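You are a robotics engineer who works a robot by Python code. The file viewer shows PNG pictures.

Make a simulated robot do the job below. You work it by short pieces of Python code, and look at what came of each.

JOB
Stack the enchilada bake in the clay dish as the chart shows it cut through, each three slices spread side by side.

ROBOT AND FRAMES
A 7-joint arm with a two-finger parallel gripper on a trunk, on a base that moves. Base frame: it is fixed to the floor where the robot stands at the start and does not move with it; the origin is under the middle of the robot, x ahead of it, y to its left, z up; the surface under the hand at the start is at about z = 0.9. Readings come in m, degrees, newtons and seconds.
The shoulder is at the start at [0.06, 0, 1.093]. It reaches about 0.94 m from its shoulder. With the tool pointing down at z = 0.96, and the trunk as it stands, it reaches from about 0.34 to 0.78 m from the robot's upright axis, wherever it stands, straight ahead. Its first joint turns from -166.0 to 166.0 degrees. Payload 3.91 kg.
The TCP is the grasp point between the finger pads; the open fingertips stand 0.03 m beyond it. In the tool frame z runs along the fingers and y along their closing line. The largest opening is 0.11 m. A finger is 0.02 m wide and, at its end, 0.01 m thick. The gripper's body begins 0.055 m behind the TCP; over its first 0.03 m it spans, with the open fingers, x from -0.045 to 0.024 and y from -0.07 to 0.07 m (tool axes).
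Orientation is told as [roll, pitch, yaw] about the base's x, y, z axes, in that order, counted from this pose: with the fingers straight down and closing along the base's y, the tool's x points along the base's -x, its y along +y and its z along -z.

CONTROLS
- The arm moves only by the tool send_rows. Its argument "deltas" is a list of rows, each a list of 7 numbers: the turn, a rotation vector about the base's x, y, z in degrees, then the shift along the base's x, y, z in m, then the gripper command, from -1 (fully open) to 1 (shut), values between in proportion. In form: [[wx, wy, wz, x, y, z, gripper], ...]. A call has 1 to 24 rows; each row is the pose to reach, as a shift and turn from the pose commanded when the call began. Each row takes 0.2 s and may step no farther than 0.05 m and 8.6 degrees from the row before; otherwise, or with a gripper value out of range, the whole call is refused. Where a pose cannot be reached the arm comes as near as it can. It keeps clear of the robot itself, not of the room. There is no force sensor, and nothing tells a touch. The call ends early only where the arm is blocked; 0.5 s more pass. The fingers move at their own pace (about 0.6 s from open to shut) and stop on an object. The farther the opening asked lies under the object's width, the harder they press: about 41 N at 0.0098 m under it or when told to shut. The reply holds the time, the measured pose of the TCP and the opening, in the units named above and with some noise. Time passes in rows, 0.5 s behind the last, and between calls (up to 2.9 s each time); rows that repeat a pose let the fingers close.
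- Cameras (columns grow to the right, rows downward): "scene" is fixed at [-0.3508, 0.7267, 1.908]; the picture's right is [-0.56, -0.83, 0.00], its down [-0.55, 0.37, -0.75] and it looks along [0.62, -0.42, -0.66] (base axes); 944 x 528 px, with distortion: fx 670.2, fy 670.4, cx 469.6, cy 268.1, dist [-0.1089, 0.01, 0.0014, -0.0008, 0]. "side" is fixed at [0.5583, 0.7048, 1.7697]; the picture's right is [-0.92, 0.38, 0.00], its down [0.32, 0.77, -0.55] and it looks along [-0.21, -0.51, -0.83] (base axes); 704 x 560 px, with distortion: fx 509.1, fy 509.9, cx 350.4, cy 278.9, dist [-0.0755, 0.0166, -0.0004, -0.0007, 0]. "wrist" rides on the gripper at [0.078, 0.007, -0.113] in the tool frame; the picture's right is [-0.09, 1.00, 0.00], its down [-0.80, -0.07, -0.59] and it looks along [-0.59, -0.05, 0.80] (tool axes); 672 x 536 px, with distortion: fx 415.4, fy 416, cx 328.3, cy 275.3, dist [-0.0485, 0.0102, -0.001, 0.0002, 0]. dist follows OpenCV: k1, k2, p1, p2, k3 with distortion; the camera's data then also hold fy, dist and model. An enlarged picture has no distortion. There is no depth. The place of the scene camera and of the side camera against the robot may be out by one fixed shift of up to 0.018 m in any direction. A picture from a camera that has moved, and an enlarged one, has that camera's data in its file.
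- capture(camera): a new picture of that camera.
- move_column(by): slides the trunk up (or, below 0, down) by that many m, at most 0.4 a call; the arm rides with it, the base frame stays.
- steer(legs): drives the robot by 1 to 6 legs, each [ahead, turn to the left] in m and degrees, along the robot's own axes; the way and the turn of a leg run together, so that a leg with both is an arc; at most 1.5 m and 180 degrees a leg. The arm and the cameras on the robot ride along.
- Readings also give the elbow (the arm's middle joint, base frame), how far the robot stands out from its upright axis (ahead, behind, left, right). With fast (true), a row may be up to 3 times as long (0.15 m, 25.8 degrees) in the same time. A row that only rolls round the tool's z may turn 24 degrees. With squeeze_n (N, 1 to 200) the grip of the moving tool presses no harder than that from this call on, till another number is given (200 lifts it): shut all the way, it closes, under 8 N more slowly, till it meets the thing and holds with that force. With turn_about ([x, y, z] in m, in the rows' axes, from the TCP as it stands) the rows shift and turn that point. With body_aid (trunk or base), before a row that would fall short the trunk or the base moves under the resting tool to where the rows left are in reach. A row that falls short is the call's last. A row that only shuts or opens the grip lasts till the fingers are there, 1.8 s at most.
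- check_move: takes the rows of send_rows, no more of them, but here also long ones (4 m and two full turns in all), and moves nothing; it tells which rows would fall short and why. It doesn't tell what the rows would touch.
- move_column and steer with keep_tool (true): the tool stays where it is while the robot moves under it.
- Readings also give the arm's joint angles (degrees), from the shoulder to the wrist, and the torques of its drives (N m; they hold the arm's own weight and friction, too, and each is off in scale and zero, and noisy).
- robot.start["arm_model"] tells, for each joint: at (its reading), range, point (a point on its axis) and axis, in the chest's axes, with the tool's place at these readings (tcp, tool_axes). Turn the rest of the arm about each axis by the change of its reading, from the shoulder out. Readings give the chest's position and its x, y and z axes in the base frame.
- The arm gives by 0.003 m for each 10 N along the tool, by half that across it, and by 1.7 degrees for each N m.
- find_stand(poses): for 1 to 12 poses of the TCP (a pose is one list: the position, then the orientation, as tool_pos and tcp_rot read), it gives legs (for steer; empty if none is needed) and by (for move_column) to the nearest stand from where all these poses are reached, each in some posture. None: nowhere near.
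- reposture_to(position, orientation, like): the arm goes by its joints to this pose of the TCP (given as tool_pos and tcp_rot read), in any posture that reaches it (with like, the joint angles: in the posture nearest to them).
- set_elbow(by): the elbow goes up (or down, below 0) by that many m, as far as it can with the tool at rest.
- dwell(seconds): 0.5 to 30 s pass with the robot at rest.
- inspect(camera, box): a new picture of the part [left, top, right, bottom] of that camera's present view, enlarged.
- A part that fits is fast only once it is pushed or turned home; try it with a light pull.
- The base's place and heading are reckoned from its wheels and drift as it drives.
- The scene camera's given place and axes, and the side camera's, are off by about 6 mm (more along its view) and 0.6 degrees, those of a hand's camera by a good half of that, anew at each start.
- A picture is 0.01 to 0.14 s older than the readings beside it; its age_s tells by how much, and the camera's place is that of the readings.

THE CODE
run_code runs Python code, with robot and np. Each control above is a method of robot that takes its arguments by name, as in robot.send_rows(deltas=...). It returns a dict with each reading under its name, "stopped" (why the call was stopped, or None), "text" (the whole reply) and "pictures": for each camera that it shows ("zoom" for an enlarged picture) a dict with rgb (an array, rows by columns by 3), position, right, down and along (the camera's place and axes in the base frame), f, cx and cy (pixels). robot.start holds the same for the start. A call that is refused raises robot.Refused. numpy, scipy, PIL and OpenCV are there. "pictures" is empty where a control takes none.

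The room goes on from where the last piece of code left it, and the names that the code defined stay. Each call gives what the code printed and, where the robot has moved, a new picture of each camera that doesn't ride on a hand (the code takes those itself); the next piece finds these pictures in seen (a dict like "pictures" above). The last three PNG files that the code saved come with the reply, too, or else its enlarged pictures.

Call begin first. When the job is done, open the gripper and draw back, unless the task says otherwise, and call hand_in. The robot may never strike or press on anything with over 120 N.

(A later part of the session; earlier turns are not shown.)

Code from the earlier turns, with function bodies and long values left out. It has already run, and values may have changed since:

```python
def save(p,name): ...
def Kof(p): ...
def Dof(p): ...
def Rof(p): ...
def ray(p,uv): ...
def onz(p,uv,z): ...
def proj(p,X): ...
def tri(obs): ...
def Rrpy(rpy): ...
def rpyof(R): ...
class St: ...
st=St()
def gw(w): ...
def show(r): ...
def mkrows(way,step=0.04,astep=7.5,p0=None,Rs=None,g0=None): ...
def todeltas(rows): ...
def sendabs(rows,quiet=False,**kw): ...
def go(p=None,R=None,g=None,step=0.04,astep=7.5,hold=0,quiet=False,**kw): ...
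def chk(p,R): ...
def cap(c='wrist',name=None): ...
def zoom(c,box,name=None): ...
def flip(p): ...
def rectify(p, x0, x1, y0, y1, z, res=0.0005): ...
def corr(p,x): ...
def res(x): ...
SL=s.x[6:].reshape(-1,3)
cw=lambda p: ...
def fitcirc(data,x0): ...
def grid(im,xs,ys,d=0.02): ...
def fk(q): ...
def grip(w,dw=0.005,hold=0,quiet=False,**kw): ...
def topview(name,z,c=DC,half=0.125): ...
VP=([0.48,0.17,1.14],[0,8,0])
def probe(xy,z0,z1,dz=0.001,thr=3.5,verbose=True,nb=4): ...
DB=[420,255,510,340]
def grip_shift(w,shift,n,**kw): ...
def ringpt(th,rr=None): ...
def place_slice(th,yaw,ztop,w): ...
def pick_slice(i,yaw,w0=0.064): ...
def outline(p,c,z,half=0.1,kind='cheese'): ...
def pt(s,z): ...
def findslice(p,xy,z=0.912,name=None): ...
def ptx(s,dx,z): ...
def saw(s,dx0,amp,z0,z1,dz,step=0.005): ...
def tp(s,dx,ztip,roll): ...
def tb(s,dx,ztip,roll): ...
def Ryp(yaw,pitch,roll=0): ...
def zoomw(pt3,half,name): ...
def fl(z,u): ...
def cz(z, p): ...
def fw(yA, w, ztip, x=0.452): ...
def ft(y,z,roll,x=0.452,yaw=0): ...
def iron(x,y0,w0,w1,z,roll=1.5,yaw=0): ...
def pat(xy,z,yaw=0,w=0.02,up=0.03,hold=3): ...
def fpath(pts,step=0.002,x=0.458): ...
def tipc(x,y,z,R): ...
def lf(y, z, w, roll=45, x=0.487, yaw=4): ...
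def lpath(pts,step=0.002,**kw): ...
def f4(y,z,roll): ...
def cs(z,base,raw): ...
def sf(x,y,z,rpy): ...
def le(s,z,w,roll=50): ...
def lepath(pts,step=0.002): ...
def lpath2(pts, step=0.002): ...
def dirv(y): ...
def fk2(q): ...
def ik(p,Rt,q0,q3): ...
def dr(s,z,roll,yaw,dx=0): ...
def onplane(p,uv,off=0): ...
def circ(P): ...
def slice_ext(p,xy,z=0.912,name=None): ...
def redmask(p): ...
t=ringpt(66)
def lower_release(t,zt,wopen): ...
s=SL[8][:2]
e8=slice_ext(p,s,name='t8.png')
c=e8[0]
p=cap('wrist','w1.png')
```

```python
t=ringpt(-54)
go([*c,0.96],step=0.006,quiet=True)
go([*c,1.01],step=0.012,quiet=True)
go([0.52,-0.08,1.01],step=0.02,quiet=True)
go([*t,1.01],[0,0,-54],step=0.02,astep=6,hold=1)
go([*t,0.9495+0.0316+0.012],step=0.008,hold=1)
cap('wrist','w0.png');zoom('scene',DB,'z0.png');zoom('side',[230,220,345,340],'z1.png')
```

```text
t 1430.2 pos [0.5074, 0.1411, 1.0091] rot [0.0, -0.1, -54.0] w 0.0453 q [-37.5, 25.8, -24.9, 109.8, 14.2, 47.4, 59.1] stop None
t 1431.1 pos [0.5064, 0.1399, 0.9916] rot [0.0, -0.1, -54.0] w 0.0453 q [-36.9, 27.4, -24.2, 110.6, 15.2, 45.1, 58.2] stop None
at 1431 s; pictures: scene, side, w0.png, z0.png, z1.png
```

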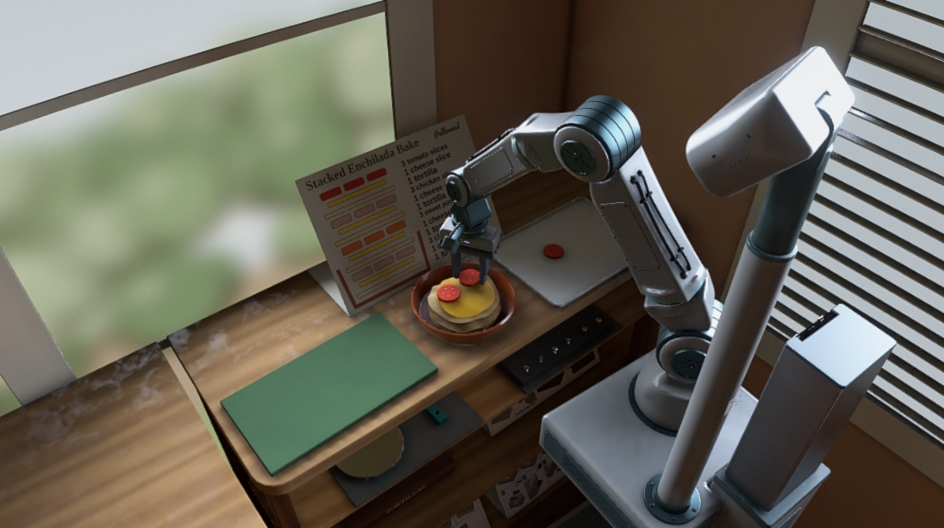

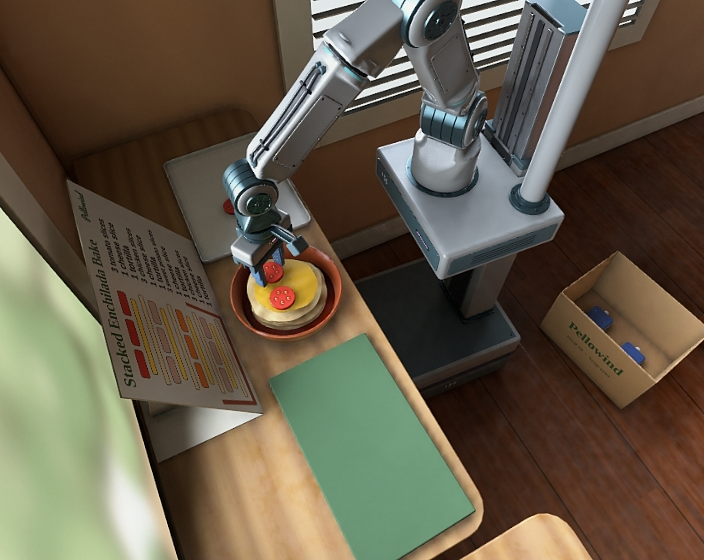

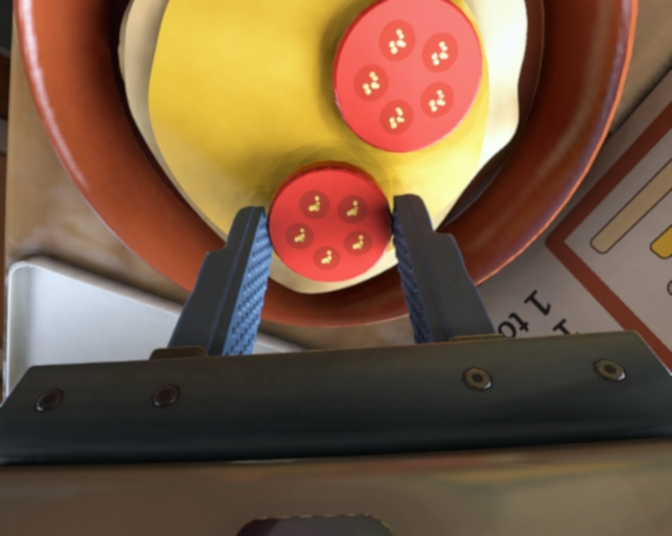

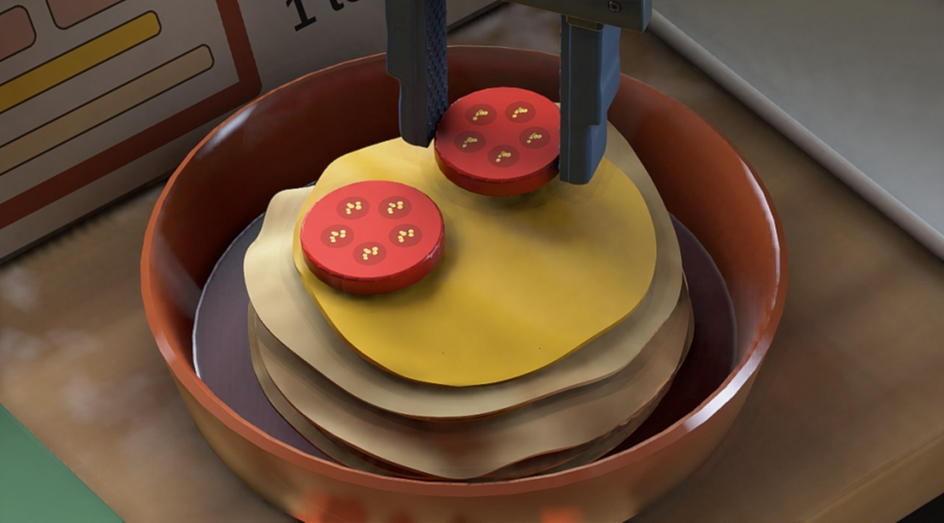

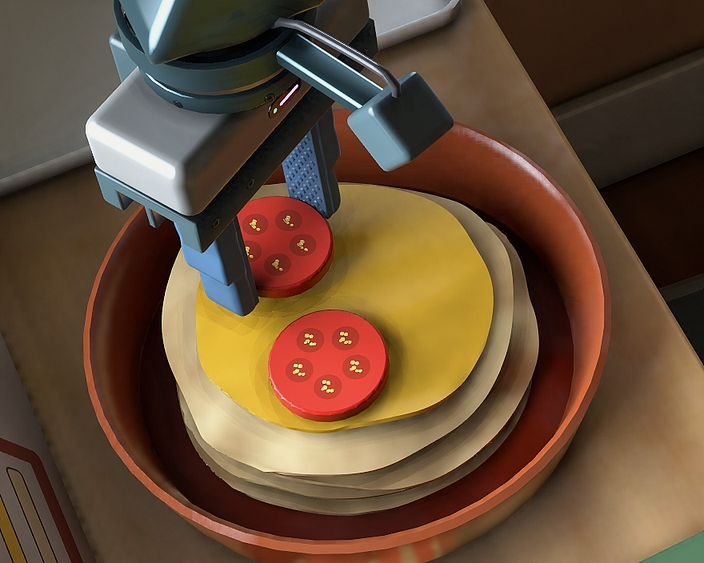

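```python
lower_release(t,0.9495+0.0311,0.057)
cap('wrist','w1.png');zoom('scene',DB,'z0.png')
```

```text
t 1432.6 pos [0.5072, 0.1389, 0.9803] rot [0.0, -0.2, -53.8] w 0.0453 q [-36.2, 28.7, -23.6, 111.0, 15.9, 43.5, 57.4] stop None
  tq [-0.58, -14.92, -1.5, -6.3, 0.02, 0.04, -0.01] [-0.83, -15.18, -1.64, -6.44, 0.03, 0.15, 0.01]
t 1433.6 pos [0.5071, 0.1391, 0.9803] rot [0.0, -0.2, -53.8] w 0.0573 q [-36.2, 28.7, -23.6, 110.9, 15.9, 43.5, 57.4] stop None
at 1435 s; pictures: scene, side, w0.png, w1.png, z0.png
```

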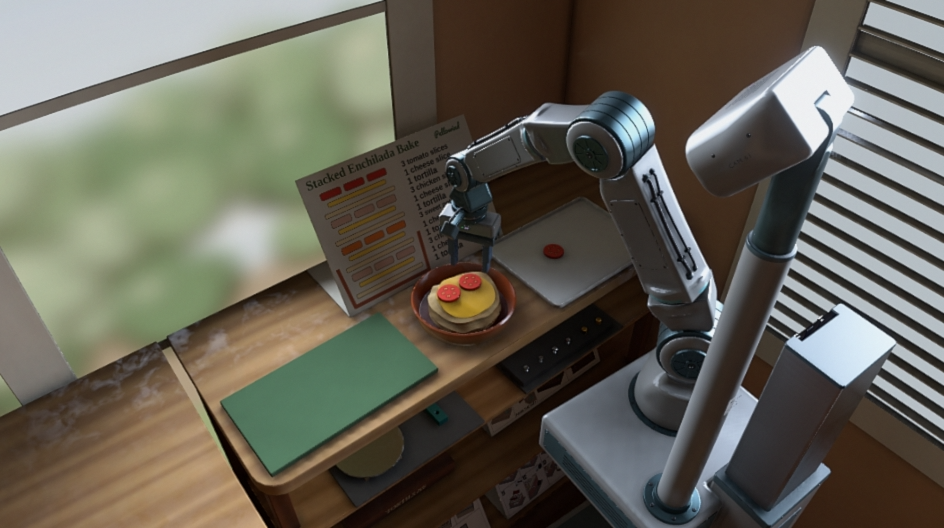

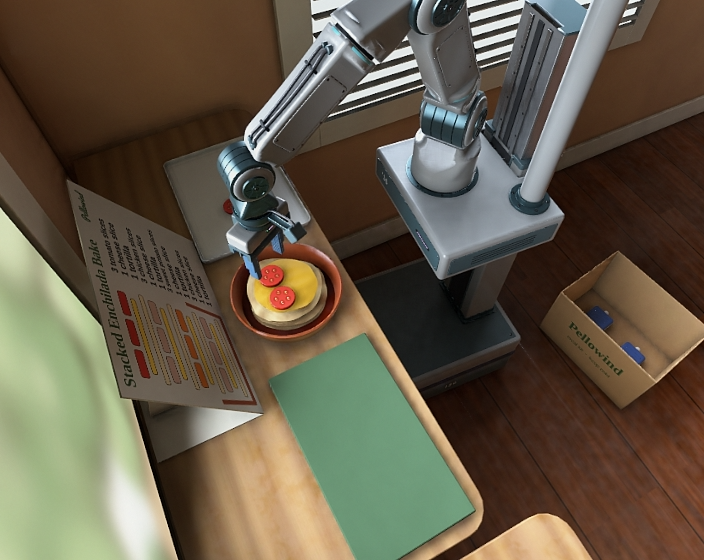

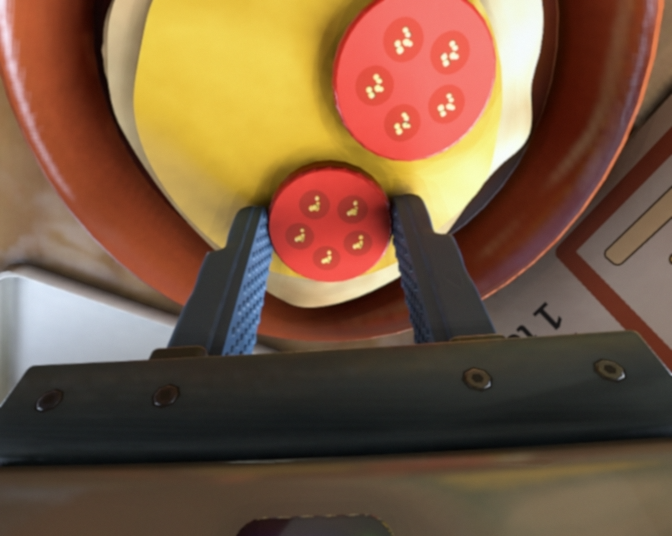

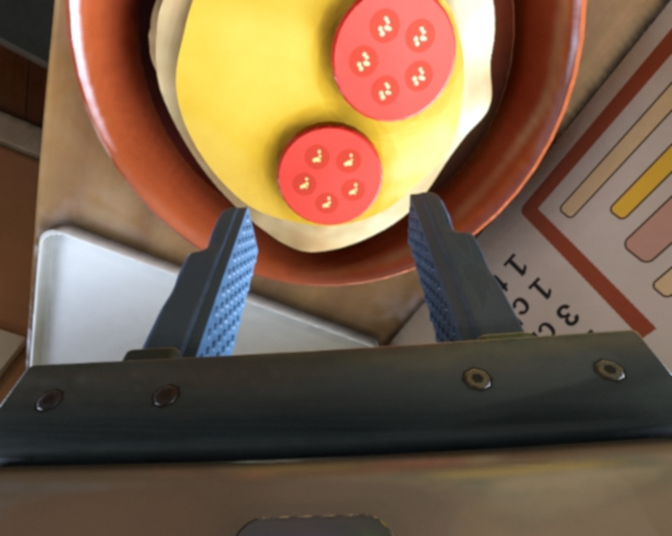

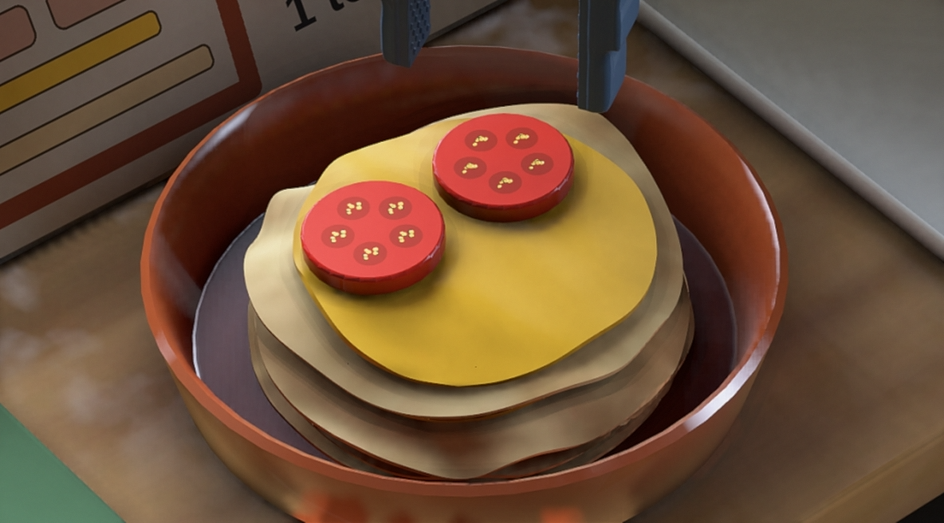

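```python
go([0.50,0.10,1.04],[0,0,-20],quiet=True)
s=np.array([0.5246,-0.1039])
go([*s,1.025],[0,0,30],g=gw(0.064),quiet=True)
go([*s,1.01],[0,0,90],quiet=True)
go([*s,0.985],step=0.02,hold=1)
p=cap('wrist','w0.png');e6=slice_ext(p,s,name='t6.png');print(e6)
```

```text
t 1441.6 pos [0.5243, -0.1039, 0.9851] rot [0.0, -0.1, 90.2] w 0.0643 q [12.6, 27.3, 0.1, 109.2, -0.1, 43.5, -102.7] stop None
(array([ 0.5242, -0.1032]), np.float64(0.04850226061550171), np.float64(0.048989484847605076))
at 1442 s; pictures: scene, side, w0.png, t6.png
```

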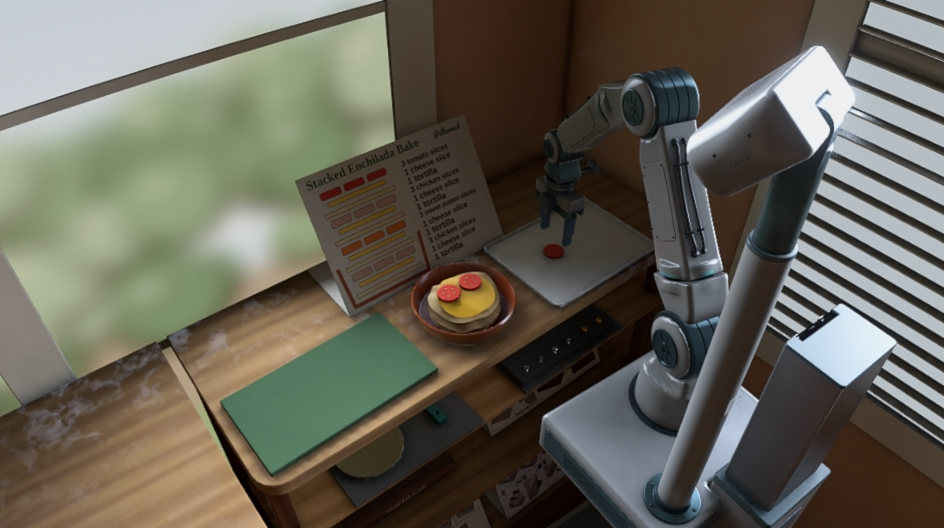

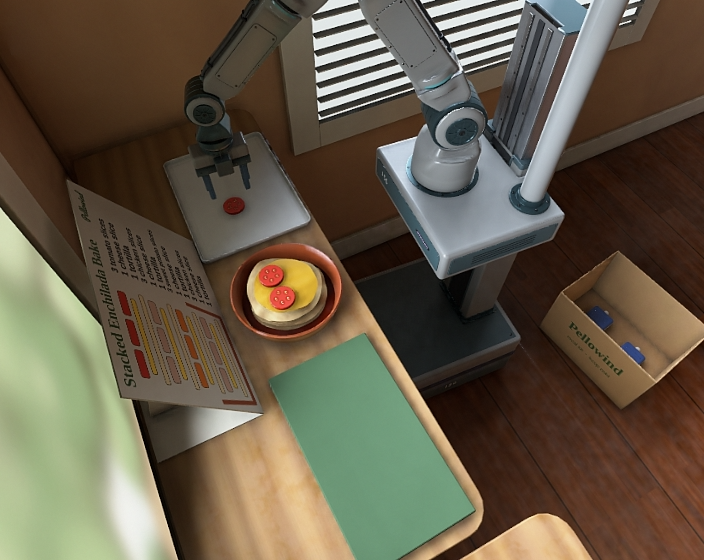

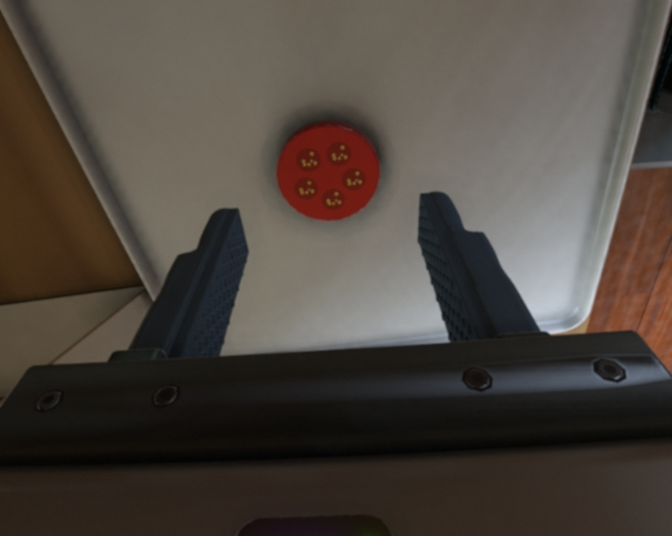

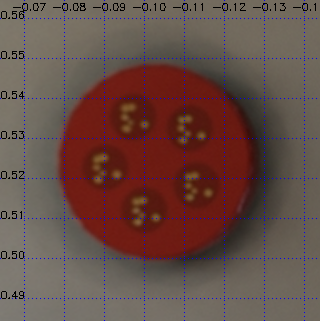

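```python
c=e6[0]
go([*c,0.95],g=gw(0.062),step=0.015,quiet=True)
go([*c,0.9358],step=0.005,hold=1)
r=grip(0.053,dw=0.004,squeeze_n=2,quiet=True)
r=go(g=gw(0.0495),hold=1)
r=go(g=gw(0.046),hold=2)
p=cap('wrist','w0.png');print(redmask(p))
go([*c,0.943],step=0.003,hold=1)
robot.dwell(seconds=2)
p=cap('wrist','w1.png');print(redmask(p))
zoom('scene',[520,220,590,280],'z0.png')
```

```text
t 1444.1 pos [0.5257, -0.1052, 0.9351] rot [0.1, 0.0, 90.2] w 0.0622 q [12.8, 32.5, 0.3, 110.4, -0.4, 37.2, -102.4] stop None
t 1445.6 pos [0.5259, -0.1053, 0.9348] rot [0.2, 0.0, 90.2] w 0.0493 q [12.8, 32.6, 0.3, 110.4, -0.4, 37.2, -102.3] stop None
t 1446.4 pos [0.5259, -0.1053, 0.9356] rot [0.2, 0.0, 90.2] w 0.0448 q [12.8, 32.5, 0.3, 110.3, -0.4, 37.3, -102.3] stop None
(np.float64(330.1), np.float64(220.89), np.int64(10979))
t 1447.4 pos [0.5242, -0.1027, 0.9427] rot [0.2, 0.0, 90.2] w 0.0454 q [12.8, 31.7, 0.4, 110.4, -0.5, 38.1, -102.2] stop None
(np.float64(330.0), np.float64(216.82), np.int64(10924))
at 1449 s; pictures: scene, side, w0.png, w1.png, z0.png
```

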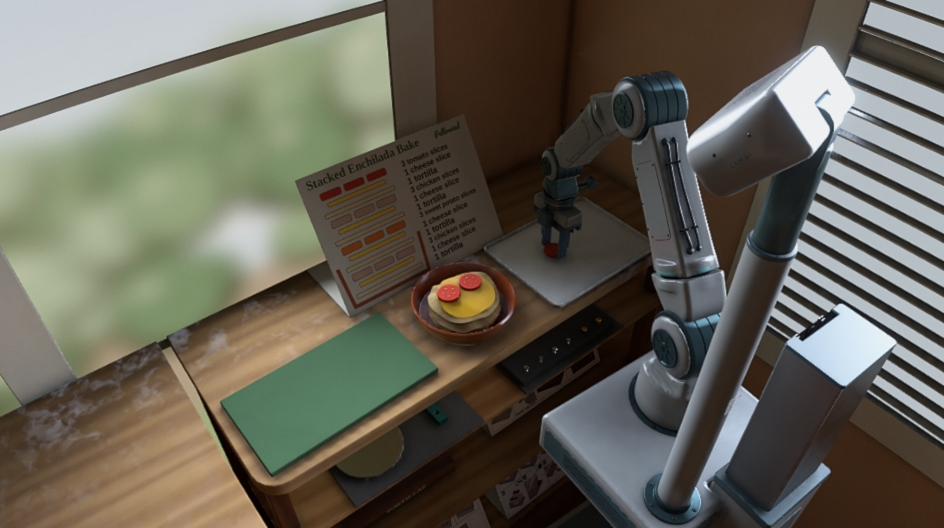

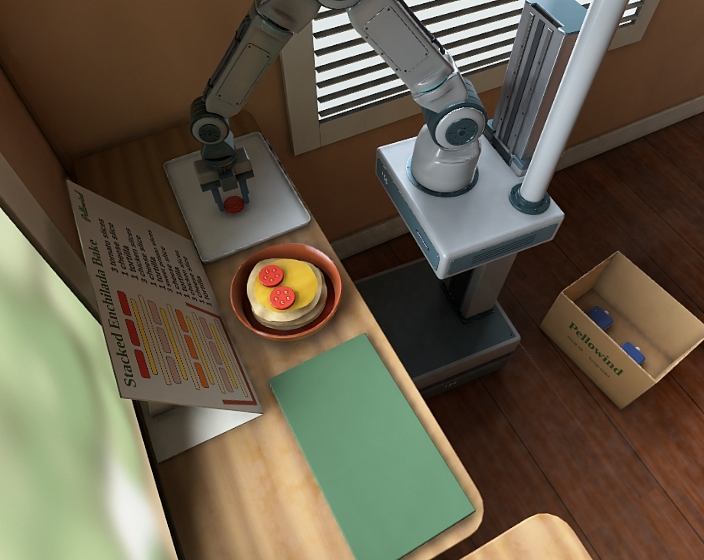

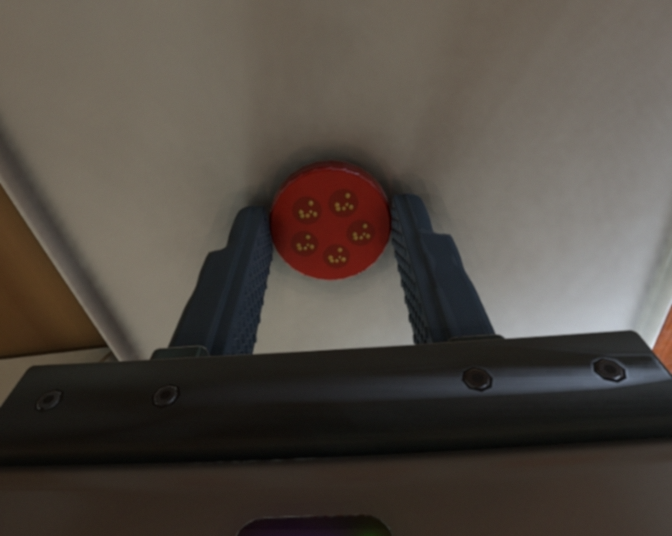

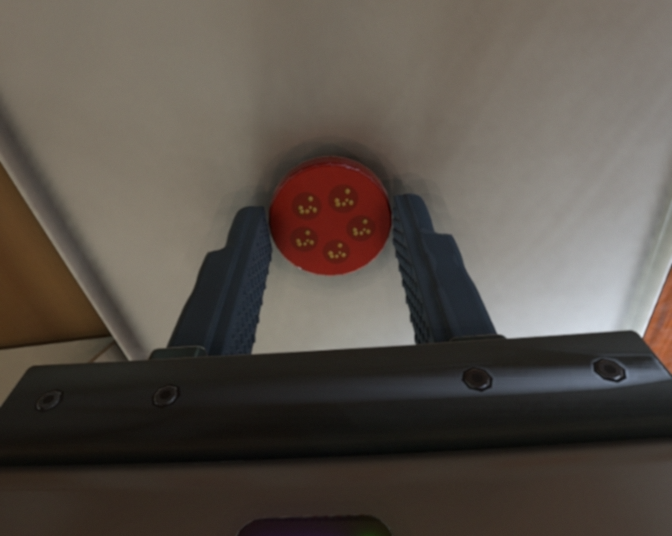

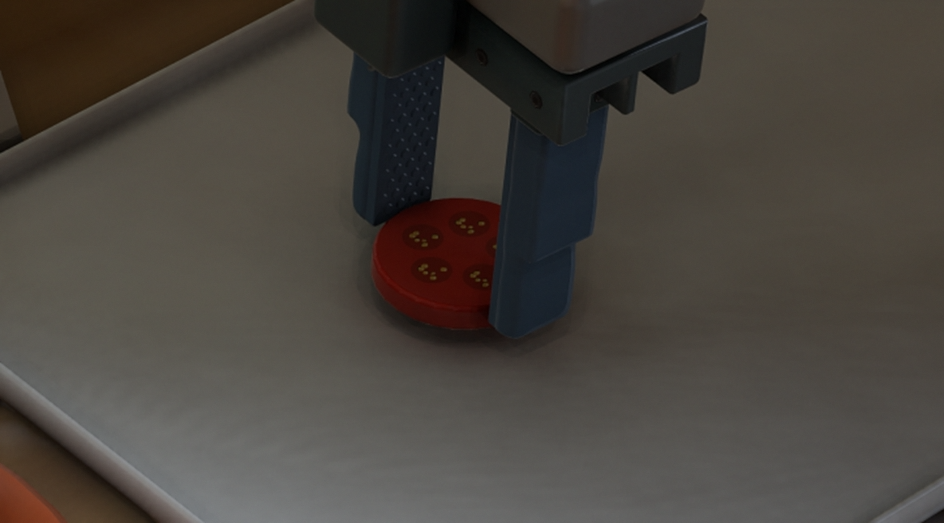

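```python
go([*c,0.9395],step=0.003,hold=1)
go(g=gw(0.060),hold=2)
go([*c,0.985],step=0.015,hold=1)
p=cap('wrist','w0.png');e6=slice_ext(p,s,name='t6.png');print(e6)
zoom('scene',[520,220,590,280],'z0.png')
```

```text
t 1450.2 pos [0.5246, -0.1036, 0.939] rot [0.2, 0.0, 90.2] w 0.0454 q [12.9, 32.1, 0.4, 110.5, -0.5, 37.6, -102.3] stop None
t 1451.1 pos [0.5247, -0.1036, 0.9389] rot [0.2, 0.0, 90.2] w 0.0595 q [12.9, 32.1, 0.4, 110.5, -0.5, 37.6, -102.3] stop None
t 1452.4 pos [0.5239, -0.103, 0.9844] rot [0.2, 0.0, 90.2] w 0.0595 q [13.1, 27.3, 0.8, 109.3, -0.6, 43.6, -102.1] stop None
(array([ 0.5234, -0.1034]), np.float64(0.0470318651651191), np.float64(0.04883432189849268))
at 1452 s; pictures: scene, side, w0.png, t6.png, z0.png
```

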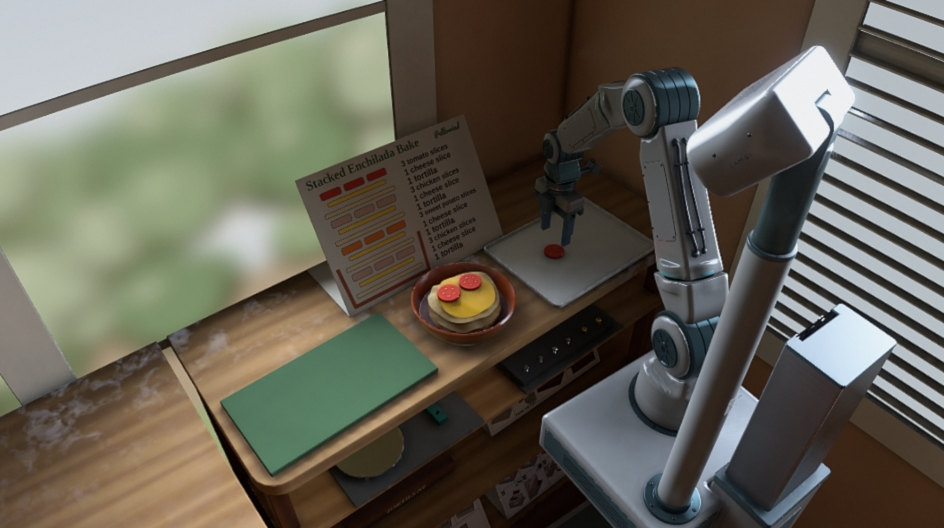

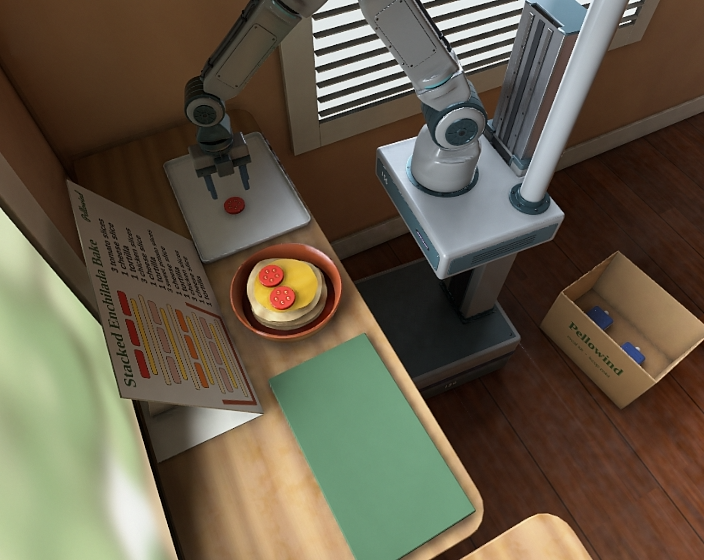

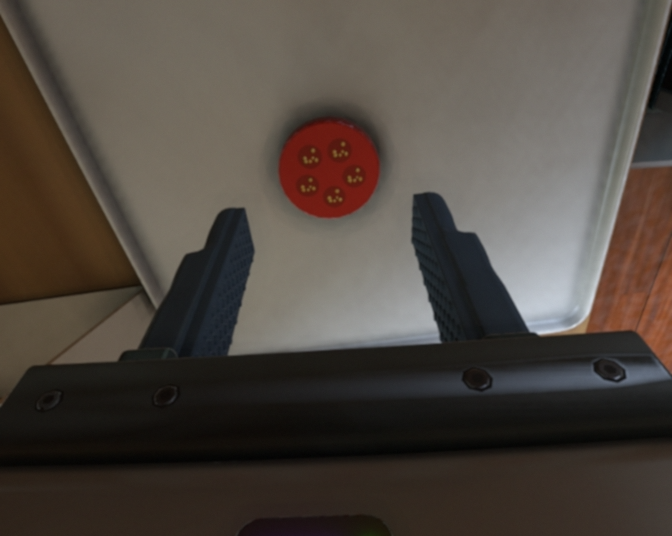

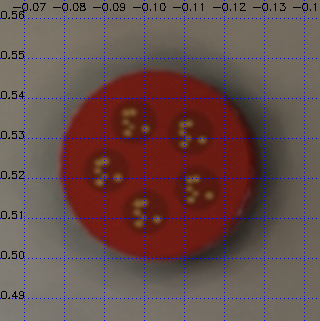

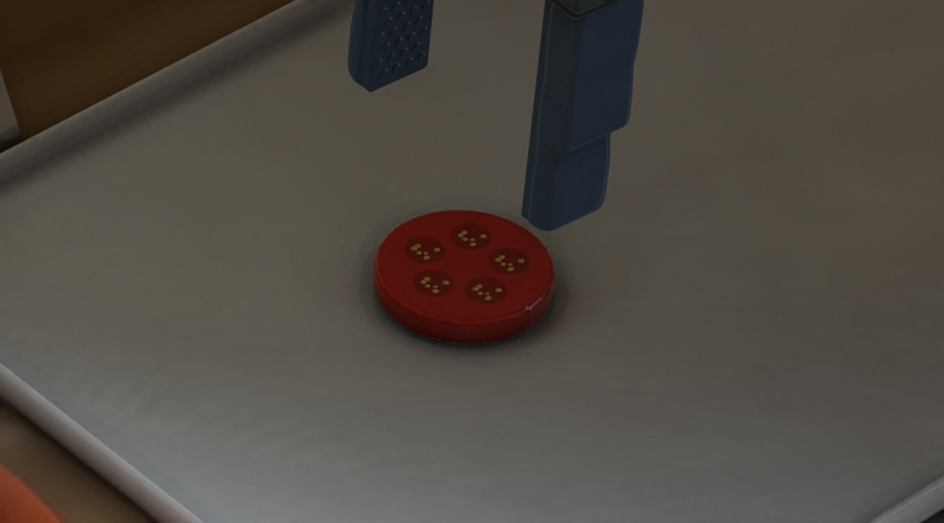

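```python
robot.dwell(seconds=15)
p=cap('wrist');e6=slice_ext(p,s);print(e6)
c=e6[0]+np.array([-0.0005,0.0005])
go([*c,0.95],g=gw(0.062),step=0.015,quiet=True)
go([*c,0.9355],step=0.005,hold=1)
r=grip(0.053,dw=0.004,squeeze_n=2,quiet=True)
r=go(g=gw(0.0485),hold=1)
r=go(g=gw(0.044),hold=2)
p=cap('wrist','w0.png');print(redmask(p))
go([*c,0.943],step=0.003,hold=1)
robot.dwell(seconds=2)
p=cap('wrist','w1.png');print(redmask(p))
zoom('scene',[520,220,590,280],'z0.png')
```

```text
(array([ 0.5234, -0.1034]), np.float64(0.04710596303616128), np.float64(0.04878452930701836))
t 1469.6 pos [0.5224, -0.1016, 0.9347] rot [0.2, 0.0, 90.2] w 0.0625 q [12.0, 32.4, -0.5, 111.0, 0.3, 36.9, -102.8] stop None
t 1471.0 pos [0.5223, -0.1016, 0.9354] rot [0.2, 0.0, 90.2] w 0.0467 q [12.0, 32.3, -0.5, 111.0, 0.3, 36.9, -102.9] stop None
t 1472.4 pos [0.5224, -0.1015, 0.9351] rot [0.3, 0.0, 90.2] w 0.0452 q [12.0, 32.3, -0.5, 111.0, 0.3, 36.9, -102.8] stop None
(np.float64(329.51), np.float64(217.24), np.int64(11494))
t 1473.2 pos [0.5221, -0.1027, 0.9437] rot [0.2, 0.1, 90.1] w 0.0443 q [12.0, 31.5, -0.5, 110.8, 0.2, 37.9, -102.8] stop None
(np.float64(329.27), np.float64(217.24), np.int64(11246))
at 1475 s; pictures: scene, side, w0.png, w1.png, z0.png
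```

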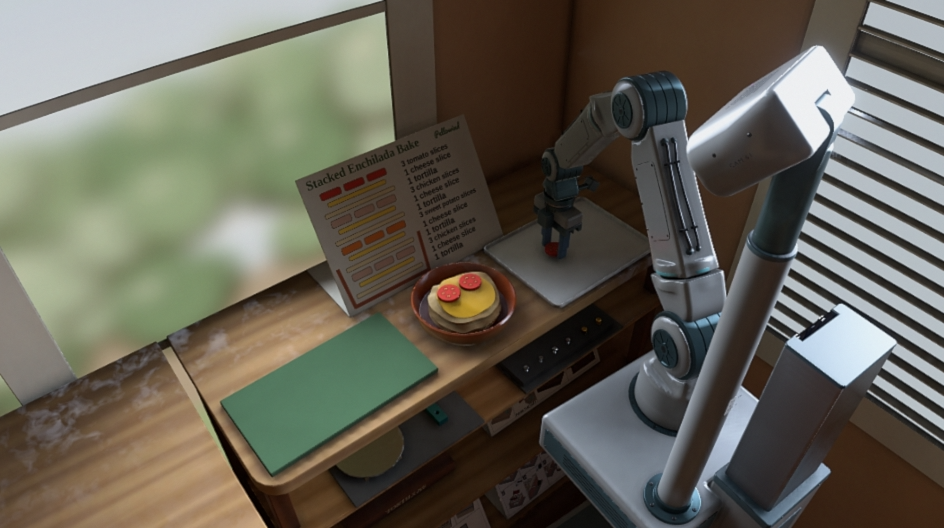

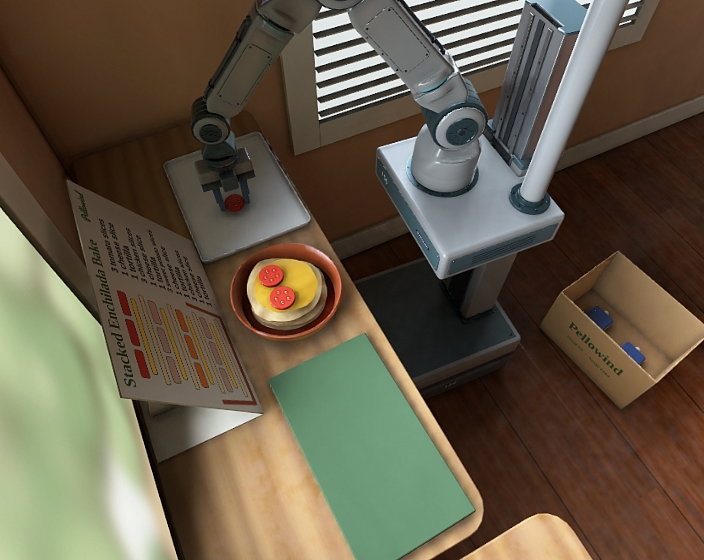

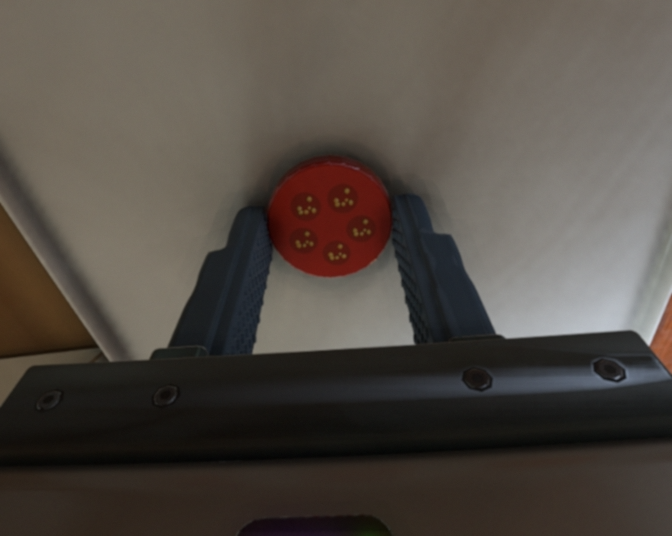

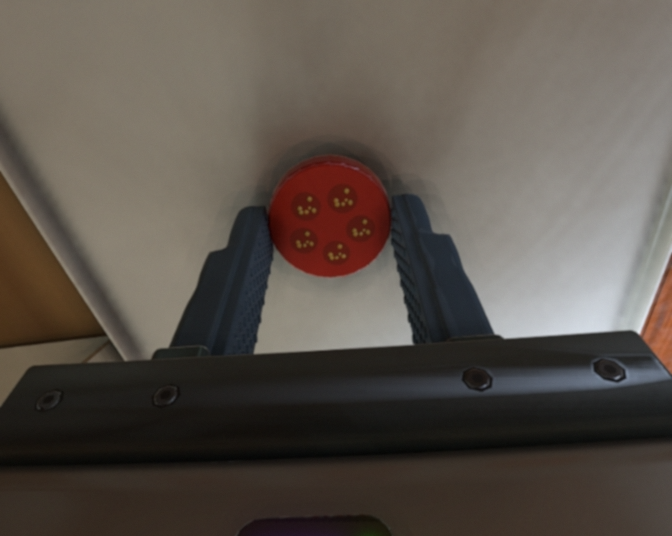

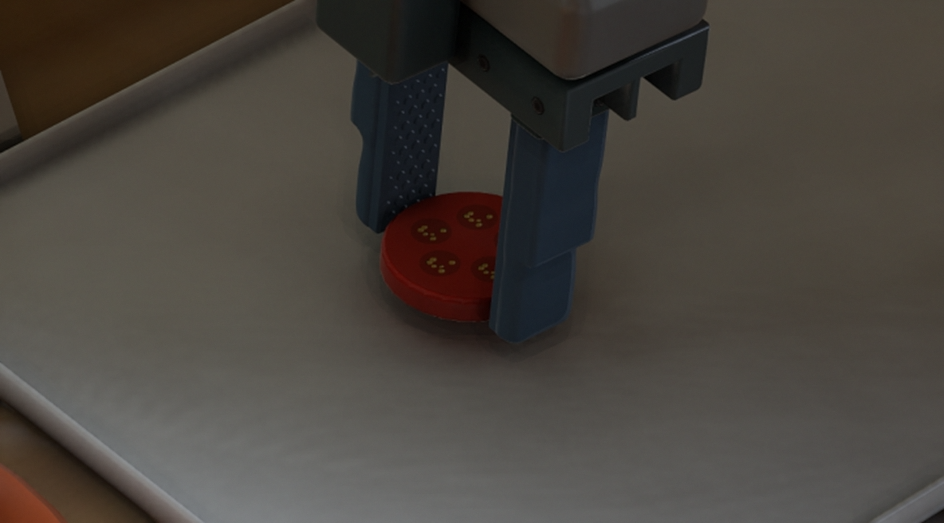

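```python
m0=redmask(p)
go([*c,0.96],step=0.005,hold=1,quiet=True)
go([*c,0.96],[0,0,6],astep=6,hold=1)
m1=redmask(cap('wrist'));print(m0,m1)
assert abs(m1[1]-m0[1])<1.5
t=ringpt(186)+np.array([0.002,0.0])
go([*c,1.01],step=0.012,quiet=True)
go([*t,1.01],[0,0,6],step=0.02,astep=6,hold=1)
go([*t,0.9495+0.0316+0.012],step=0.008,hold=1)
p=cap('wrist','w0.png');print(redmask(p));zoom('scene',DB,'z0.png');zoom('side',[230,220,345,340],'z1.png')
```

```text
t 1479.5 pos [0.5233, -0.1035, 0.9591] rot [0.2, -0.1, 5.9] w 0.0443 q [-4.4, 31.3, -21.4, 110.6, 17.1, 41.2, -33.1] stop None
(np.float64(329.27), np.float64(217.24), np.int64(11246)) (np.float64(329.2), np.float64(216.82), np.int64(11350))
t 1484.1 pos [0.4587, 0.1624, 1.0101] rot [0.1, 0.0, 6.1] w 0.0443 q [-38.4, 20.5, -19.4, 117.2, 9.7, 43.7, 7.1] stop None
t 1485.1 pos [0.4595, 0.1617, 0.9924] rot [0.2, 0.0, 6.1] w 0.0443 q [-37.6, 22.4, -18.6, 117.9, 10.8, 41.2, 6.1] stop None
(np.float64(329.26), np.float64(214.0), np.int64(11077))
at 1485 s; pictures: scene, side, w0.png, z0.png, z1.png
```

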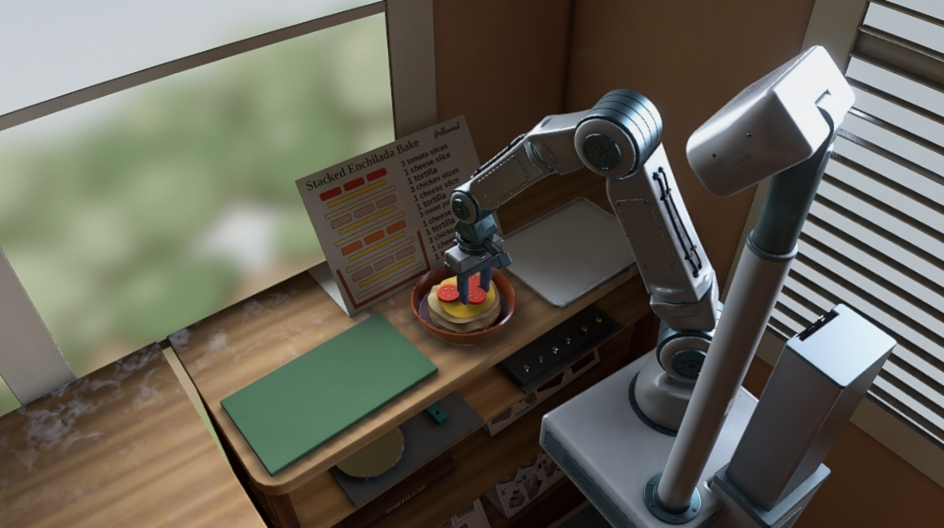

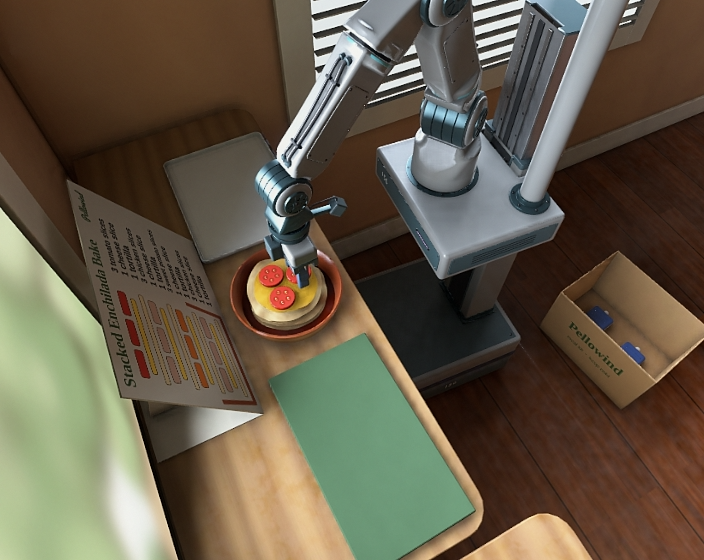

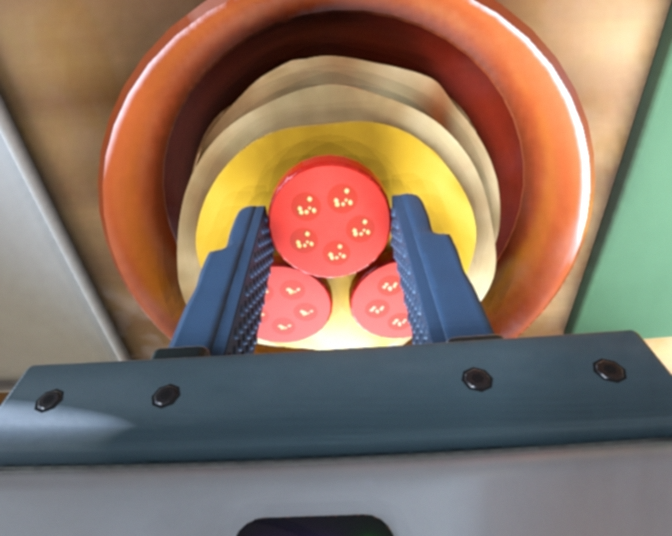

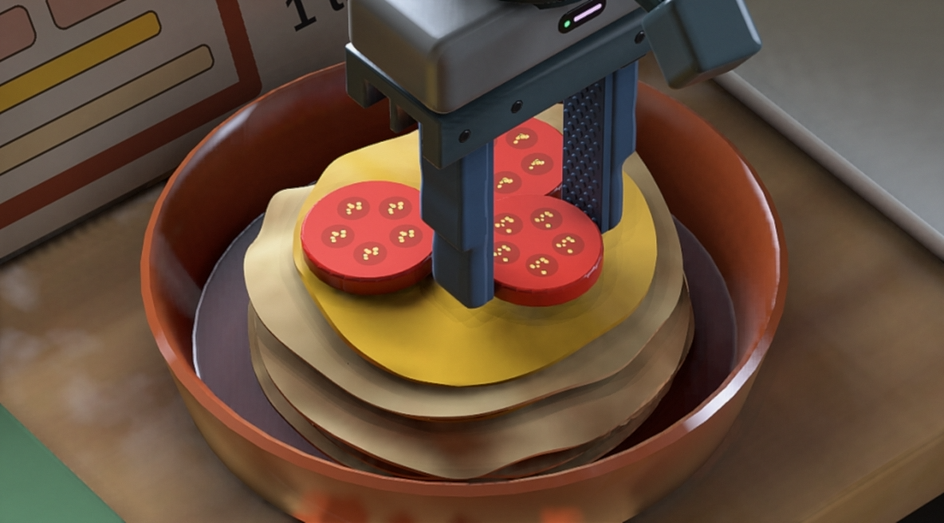

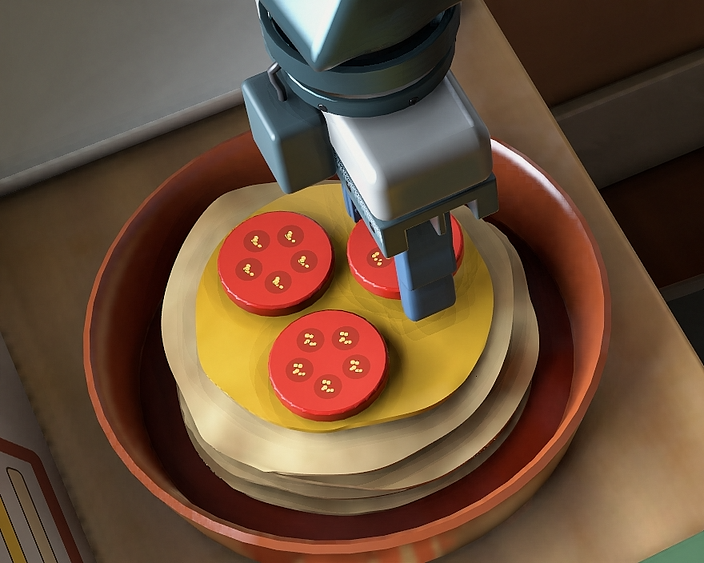

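```python
lower_release(t,0.9495+0.0311,0.056)
cap('wrist','w1.png');zoom('scene',DB,'z0.png')
```

```text
t 1486.7 pos [0.4592, 0.1598, 0.9811] rot [0.1, -0.2, 6.1] w 0.0443 q [-37.1, 23.6, -18.1, 118.4, 11.5, 39.4, 5.4] stop None
  tq [-0.53, -13.67, -0.93, -5.99, -0.01, 0.07, -0.03] [-0.49, -13.12, -0.95, -6.28, -0.01, 0.19, 0.08]
t 1487.7 pos [0.4592, 0.16, 0.9809] rot [0.1, -0.2, 6.1] w 0.0564 q [-37.1, 23.6, -18.1, 118.4, 11.5, 39.4, 5.5] stop None
at 1490 s; pictures: scene, side, w0.png, w1.png, z0.png
```

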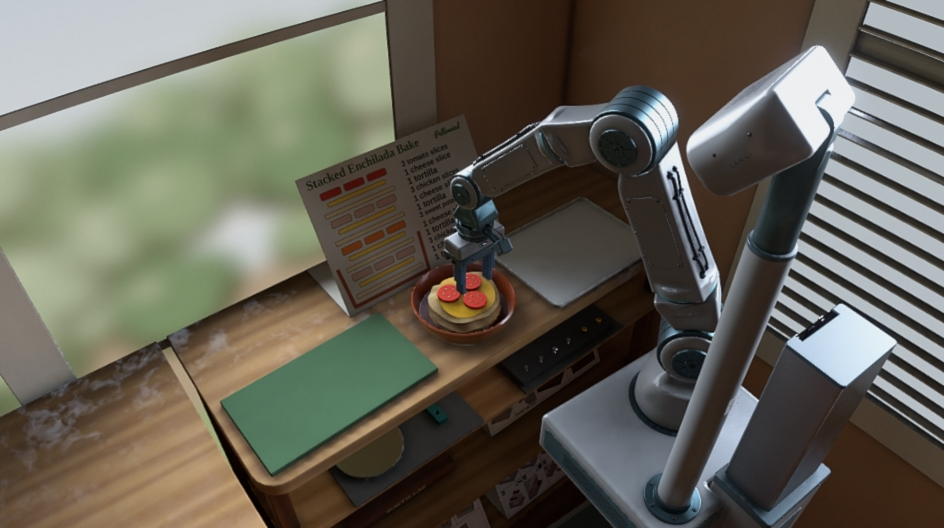

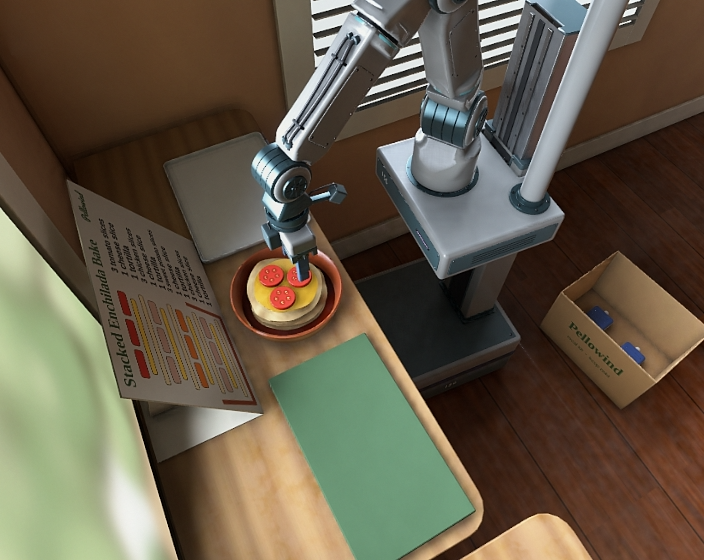

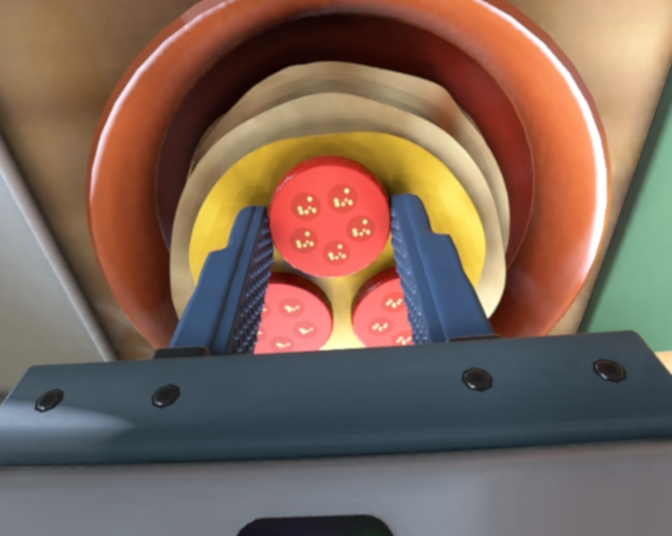

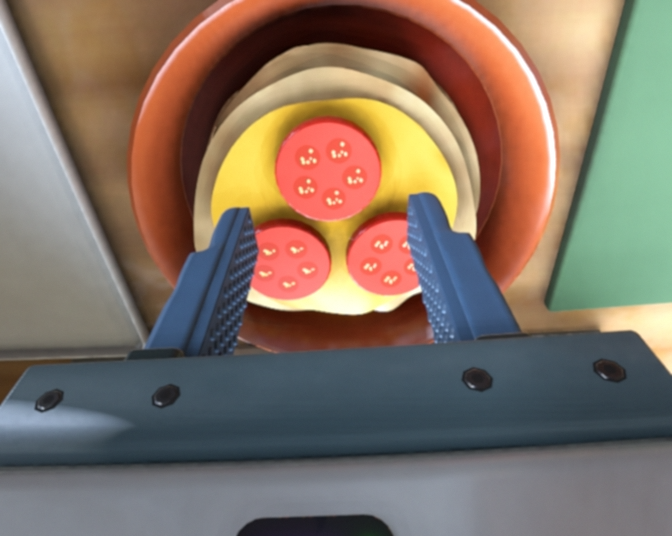

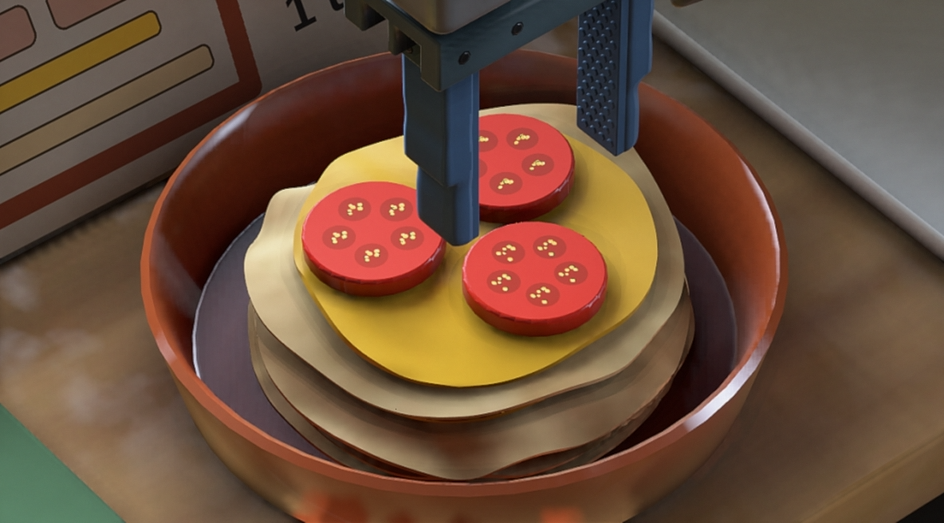

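```python
print(VP)
go([st.p[0],st.p[1],1.06],quiet=True,squeeze_n=200)
go(*VP,g=-1,hold=1)
topview('top.png',0.957)
go([0.42,-0.12,1.15],[0,0,0],g=-1,hold=1)
robot.dwell(seconds=10)
zoom('scene',DB,'z0.png')
zoom('scene',[285,105,515,325],'z1.png')
```

```text
([0.48, 0.17, 1.14], [0, 8, 0])
t 1491.4 pos [0.4801, 0.1703, 1.1417] rot [-0.1, 7.9, 0.0] w 0.1099 q [-37.0, 17.4, -20.1, 97.2, 8.5, 74.0, 14.4] stop None
t 1493.5 pos [0.4192, -0.1225, 1.1518] rot [0.0, 0.2, 0.2] w 0.1099 q [-14.5, 2.3, -34.1, 114.1, 1.5, 64.2, -20.5] stop None
at 1504 s; pictures: scene, side, top.png, z0.png, z1.png
```

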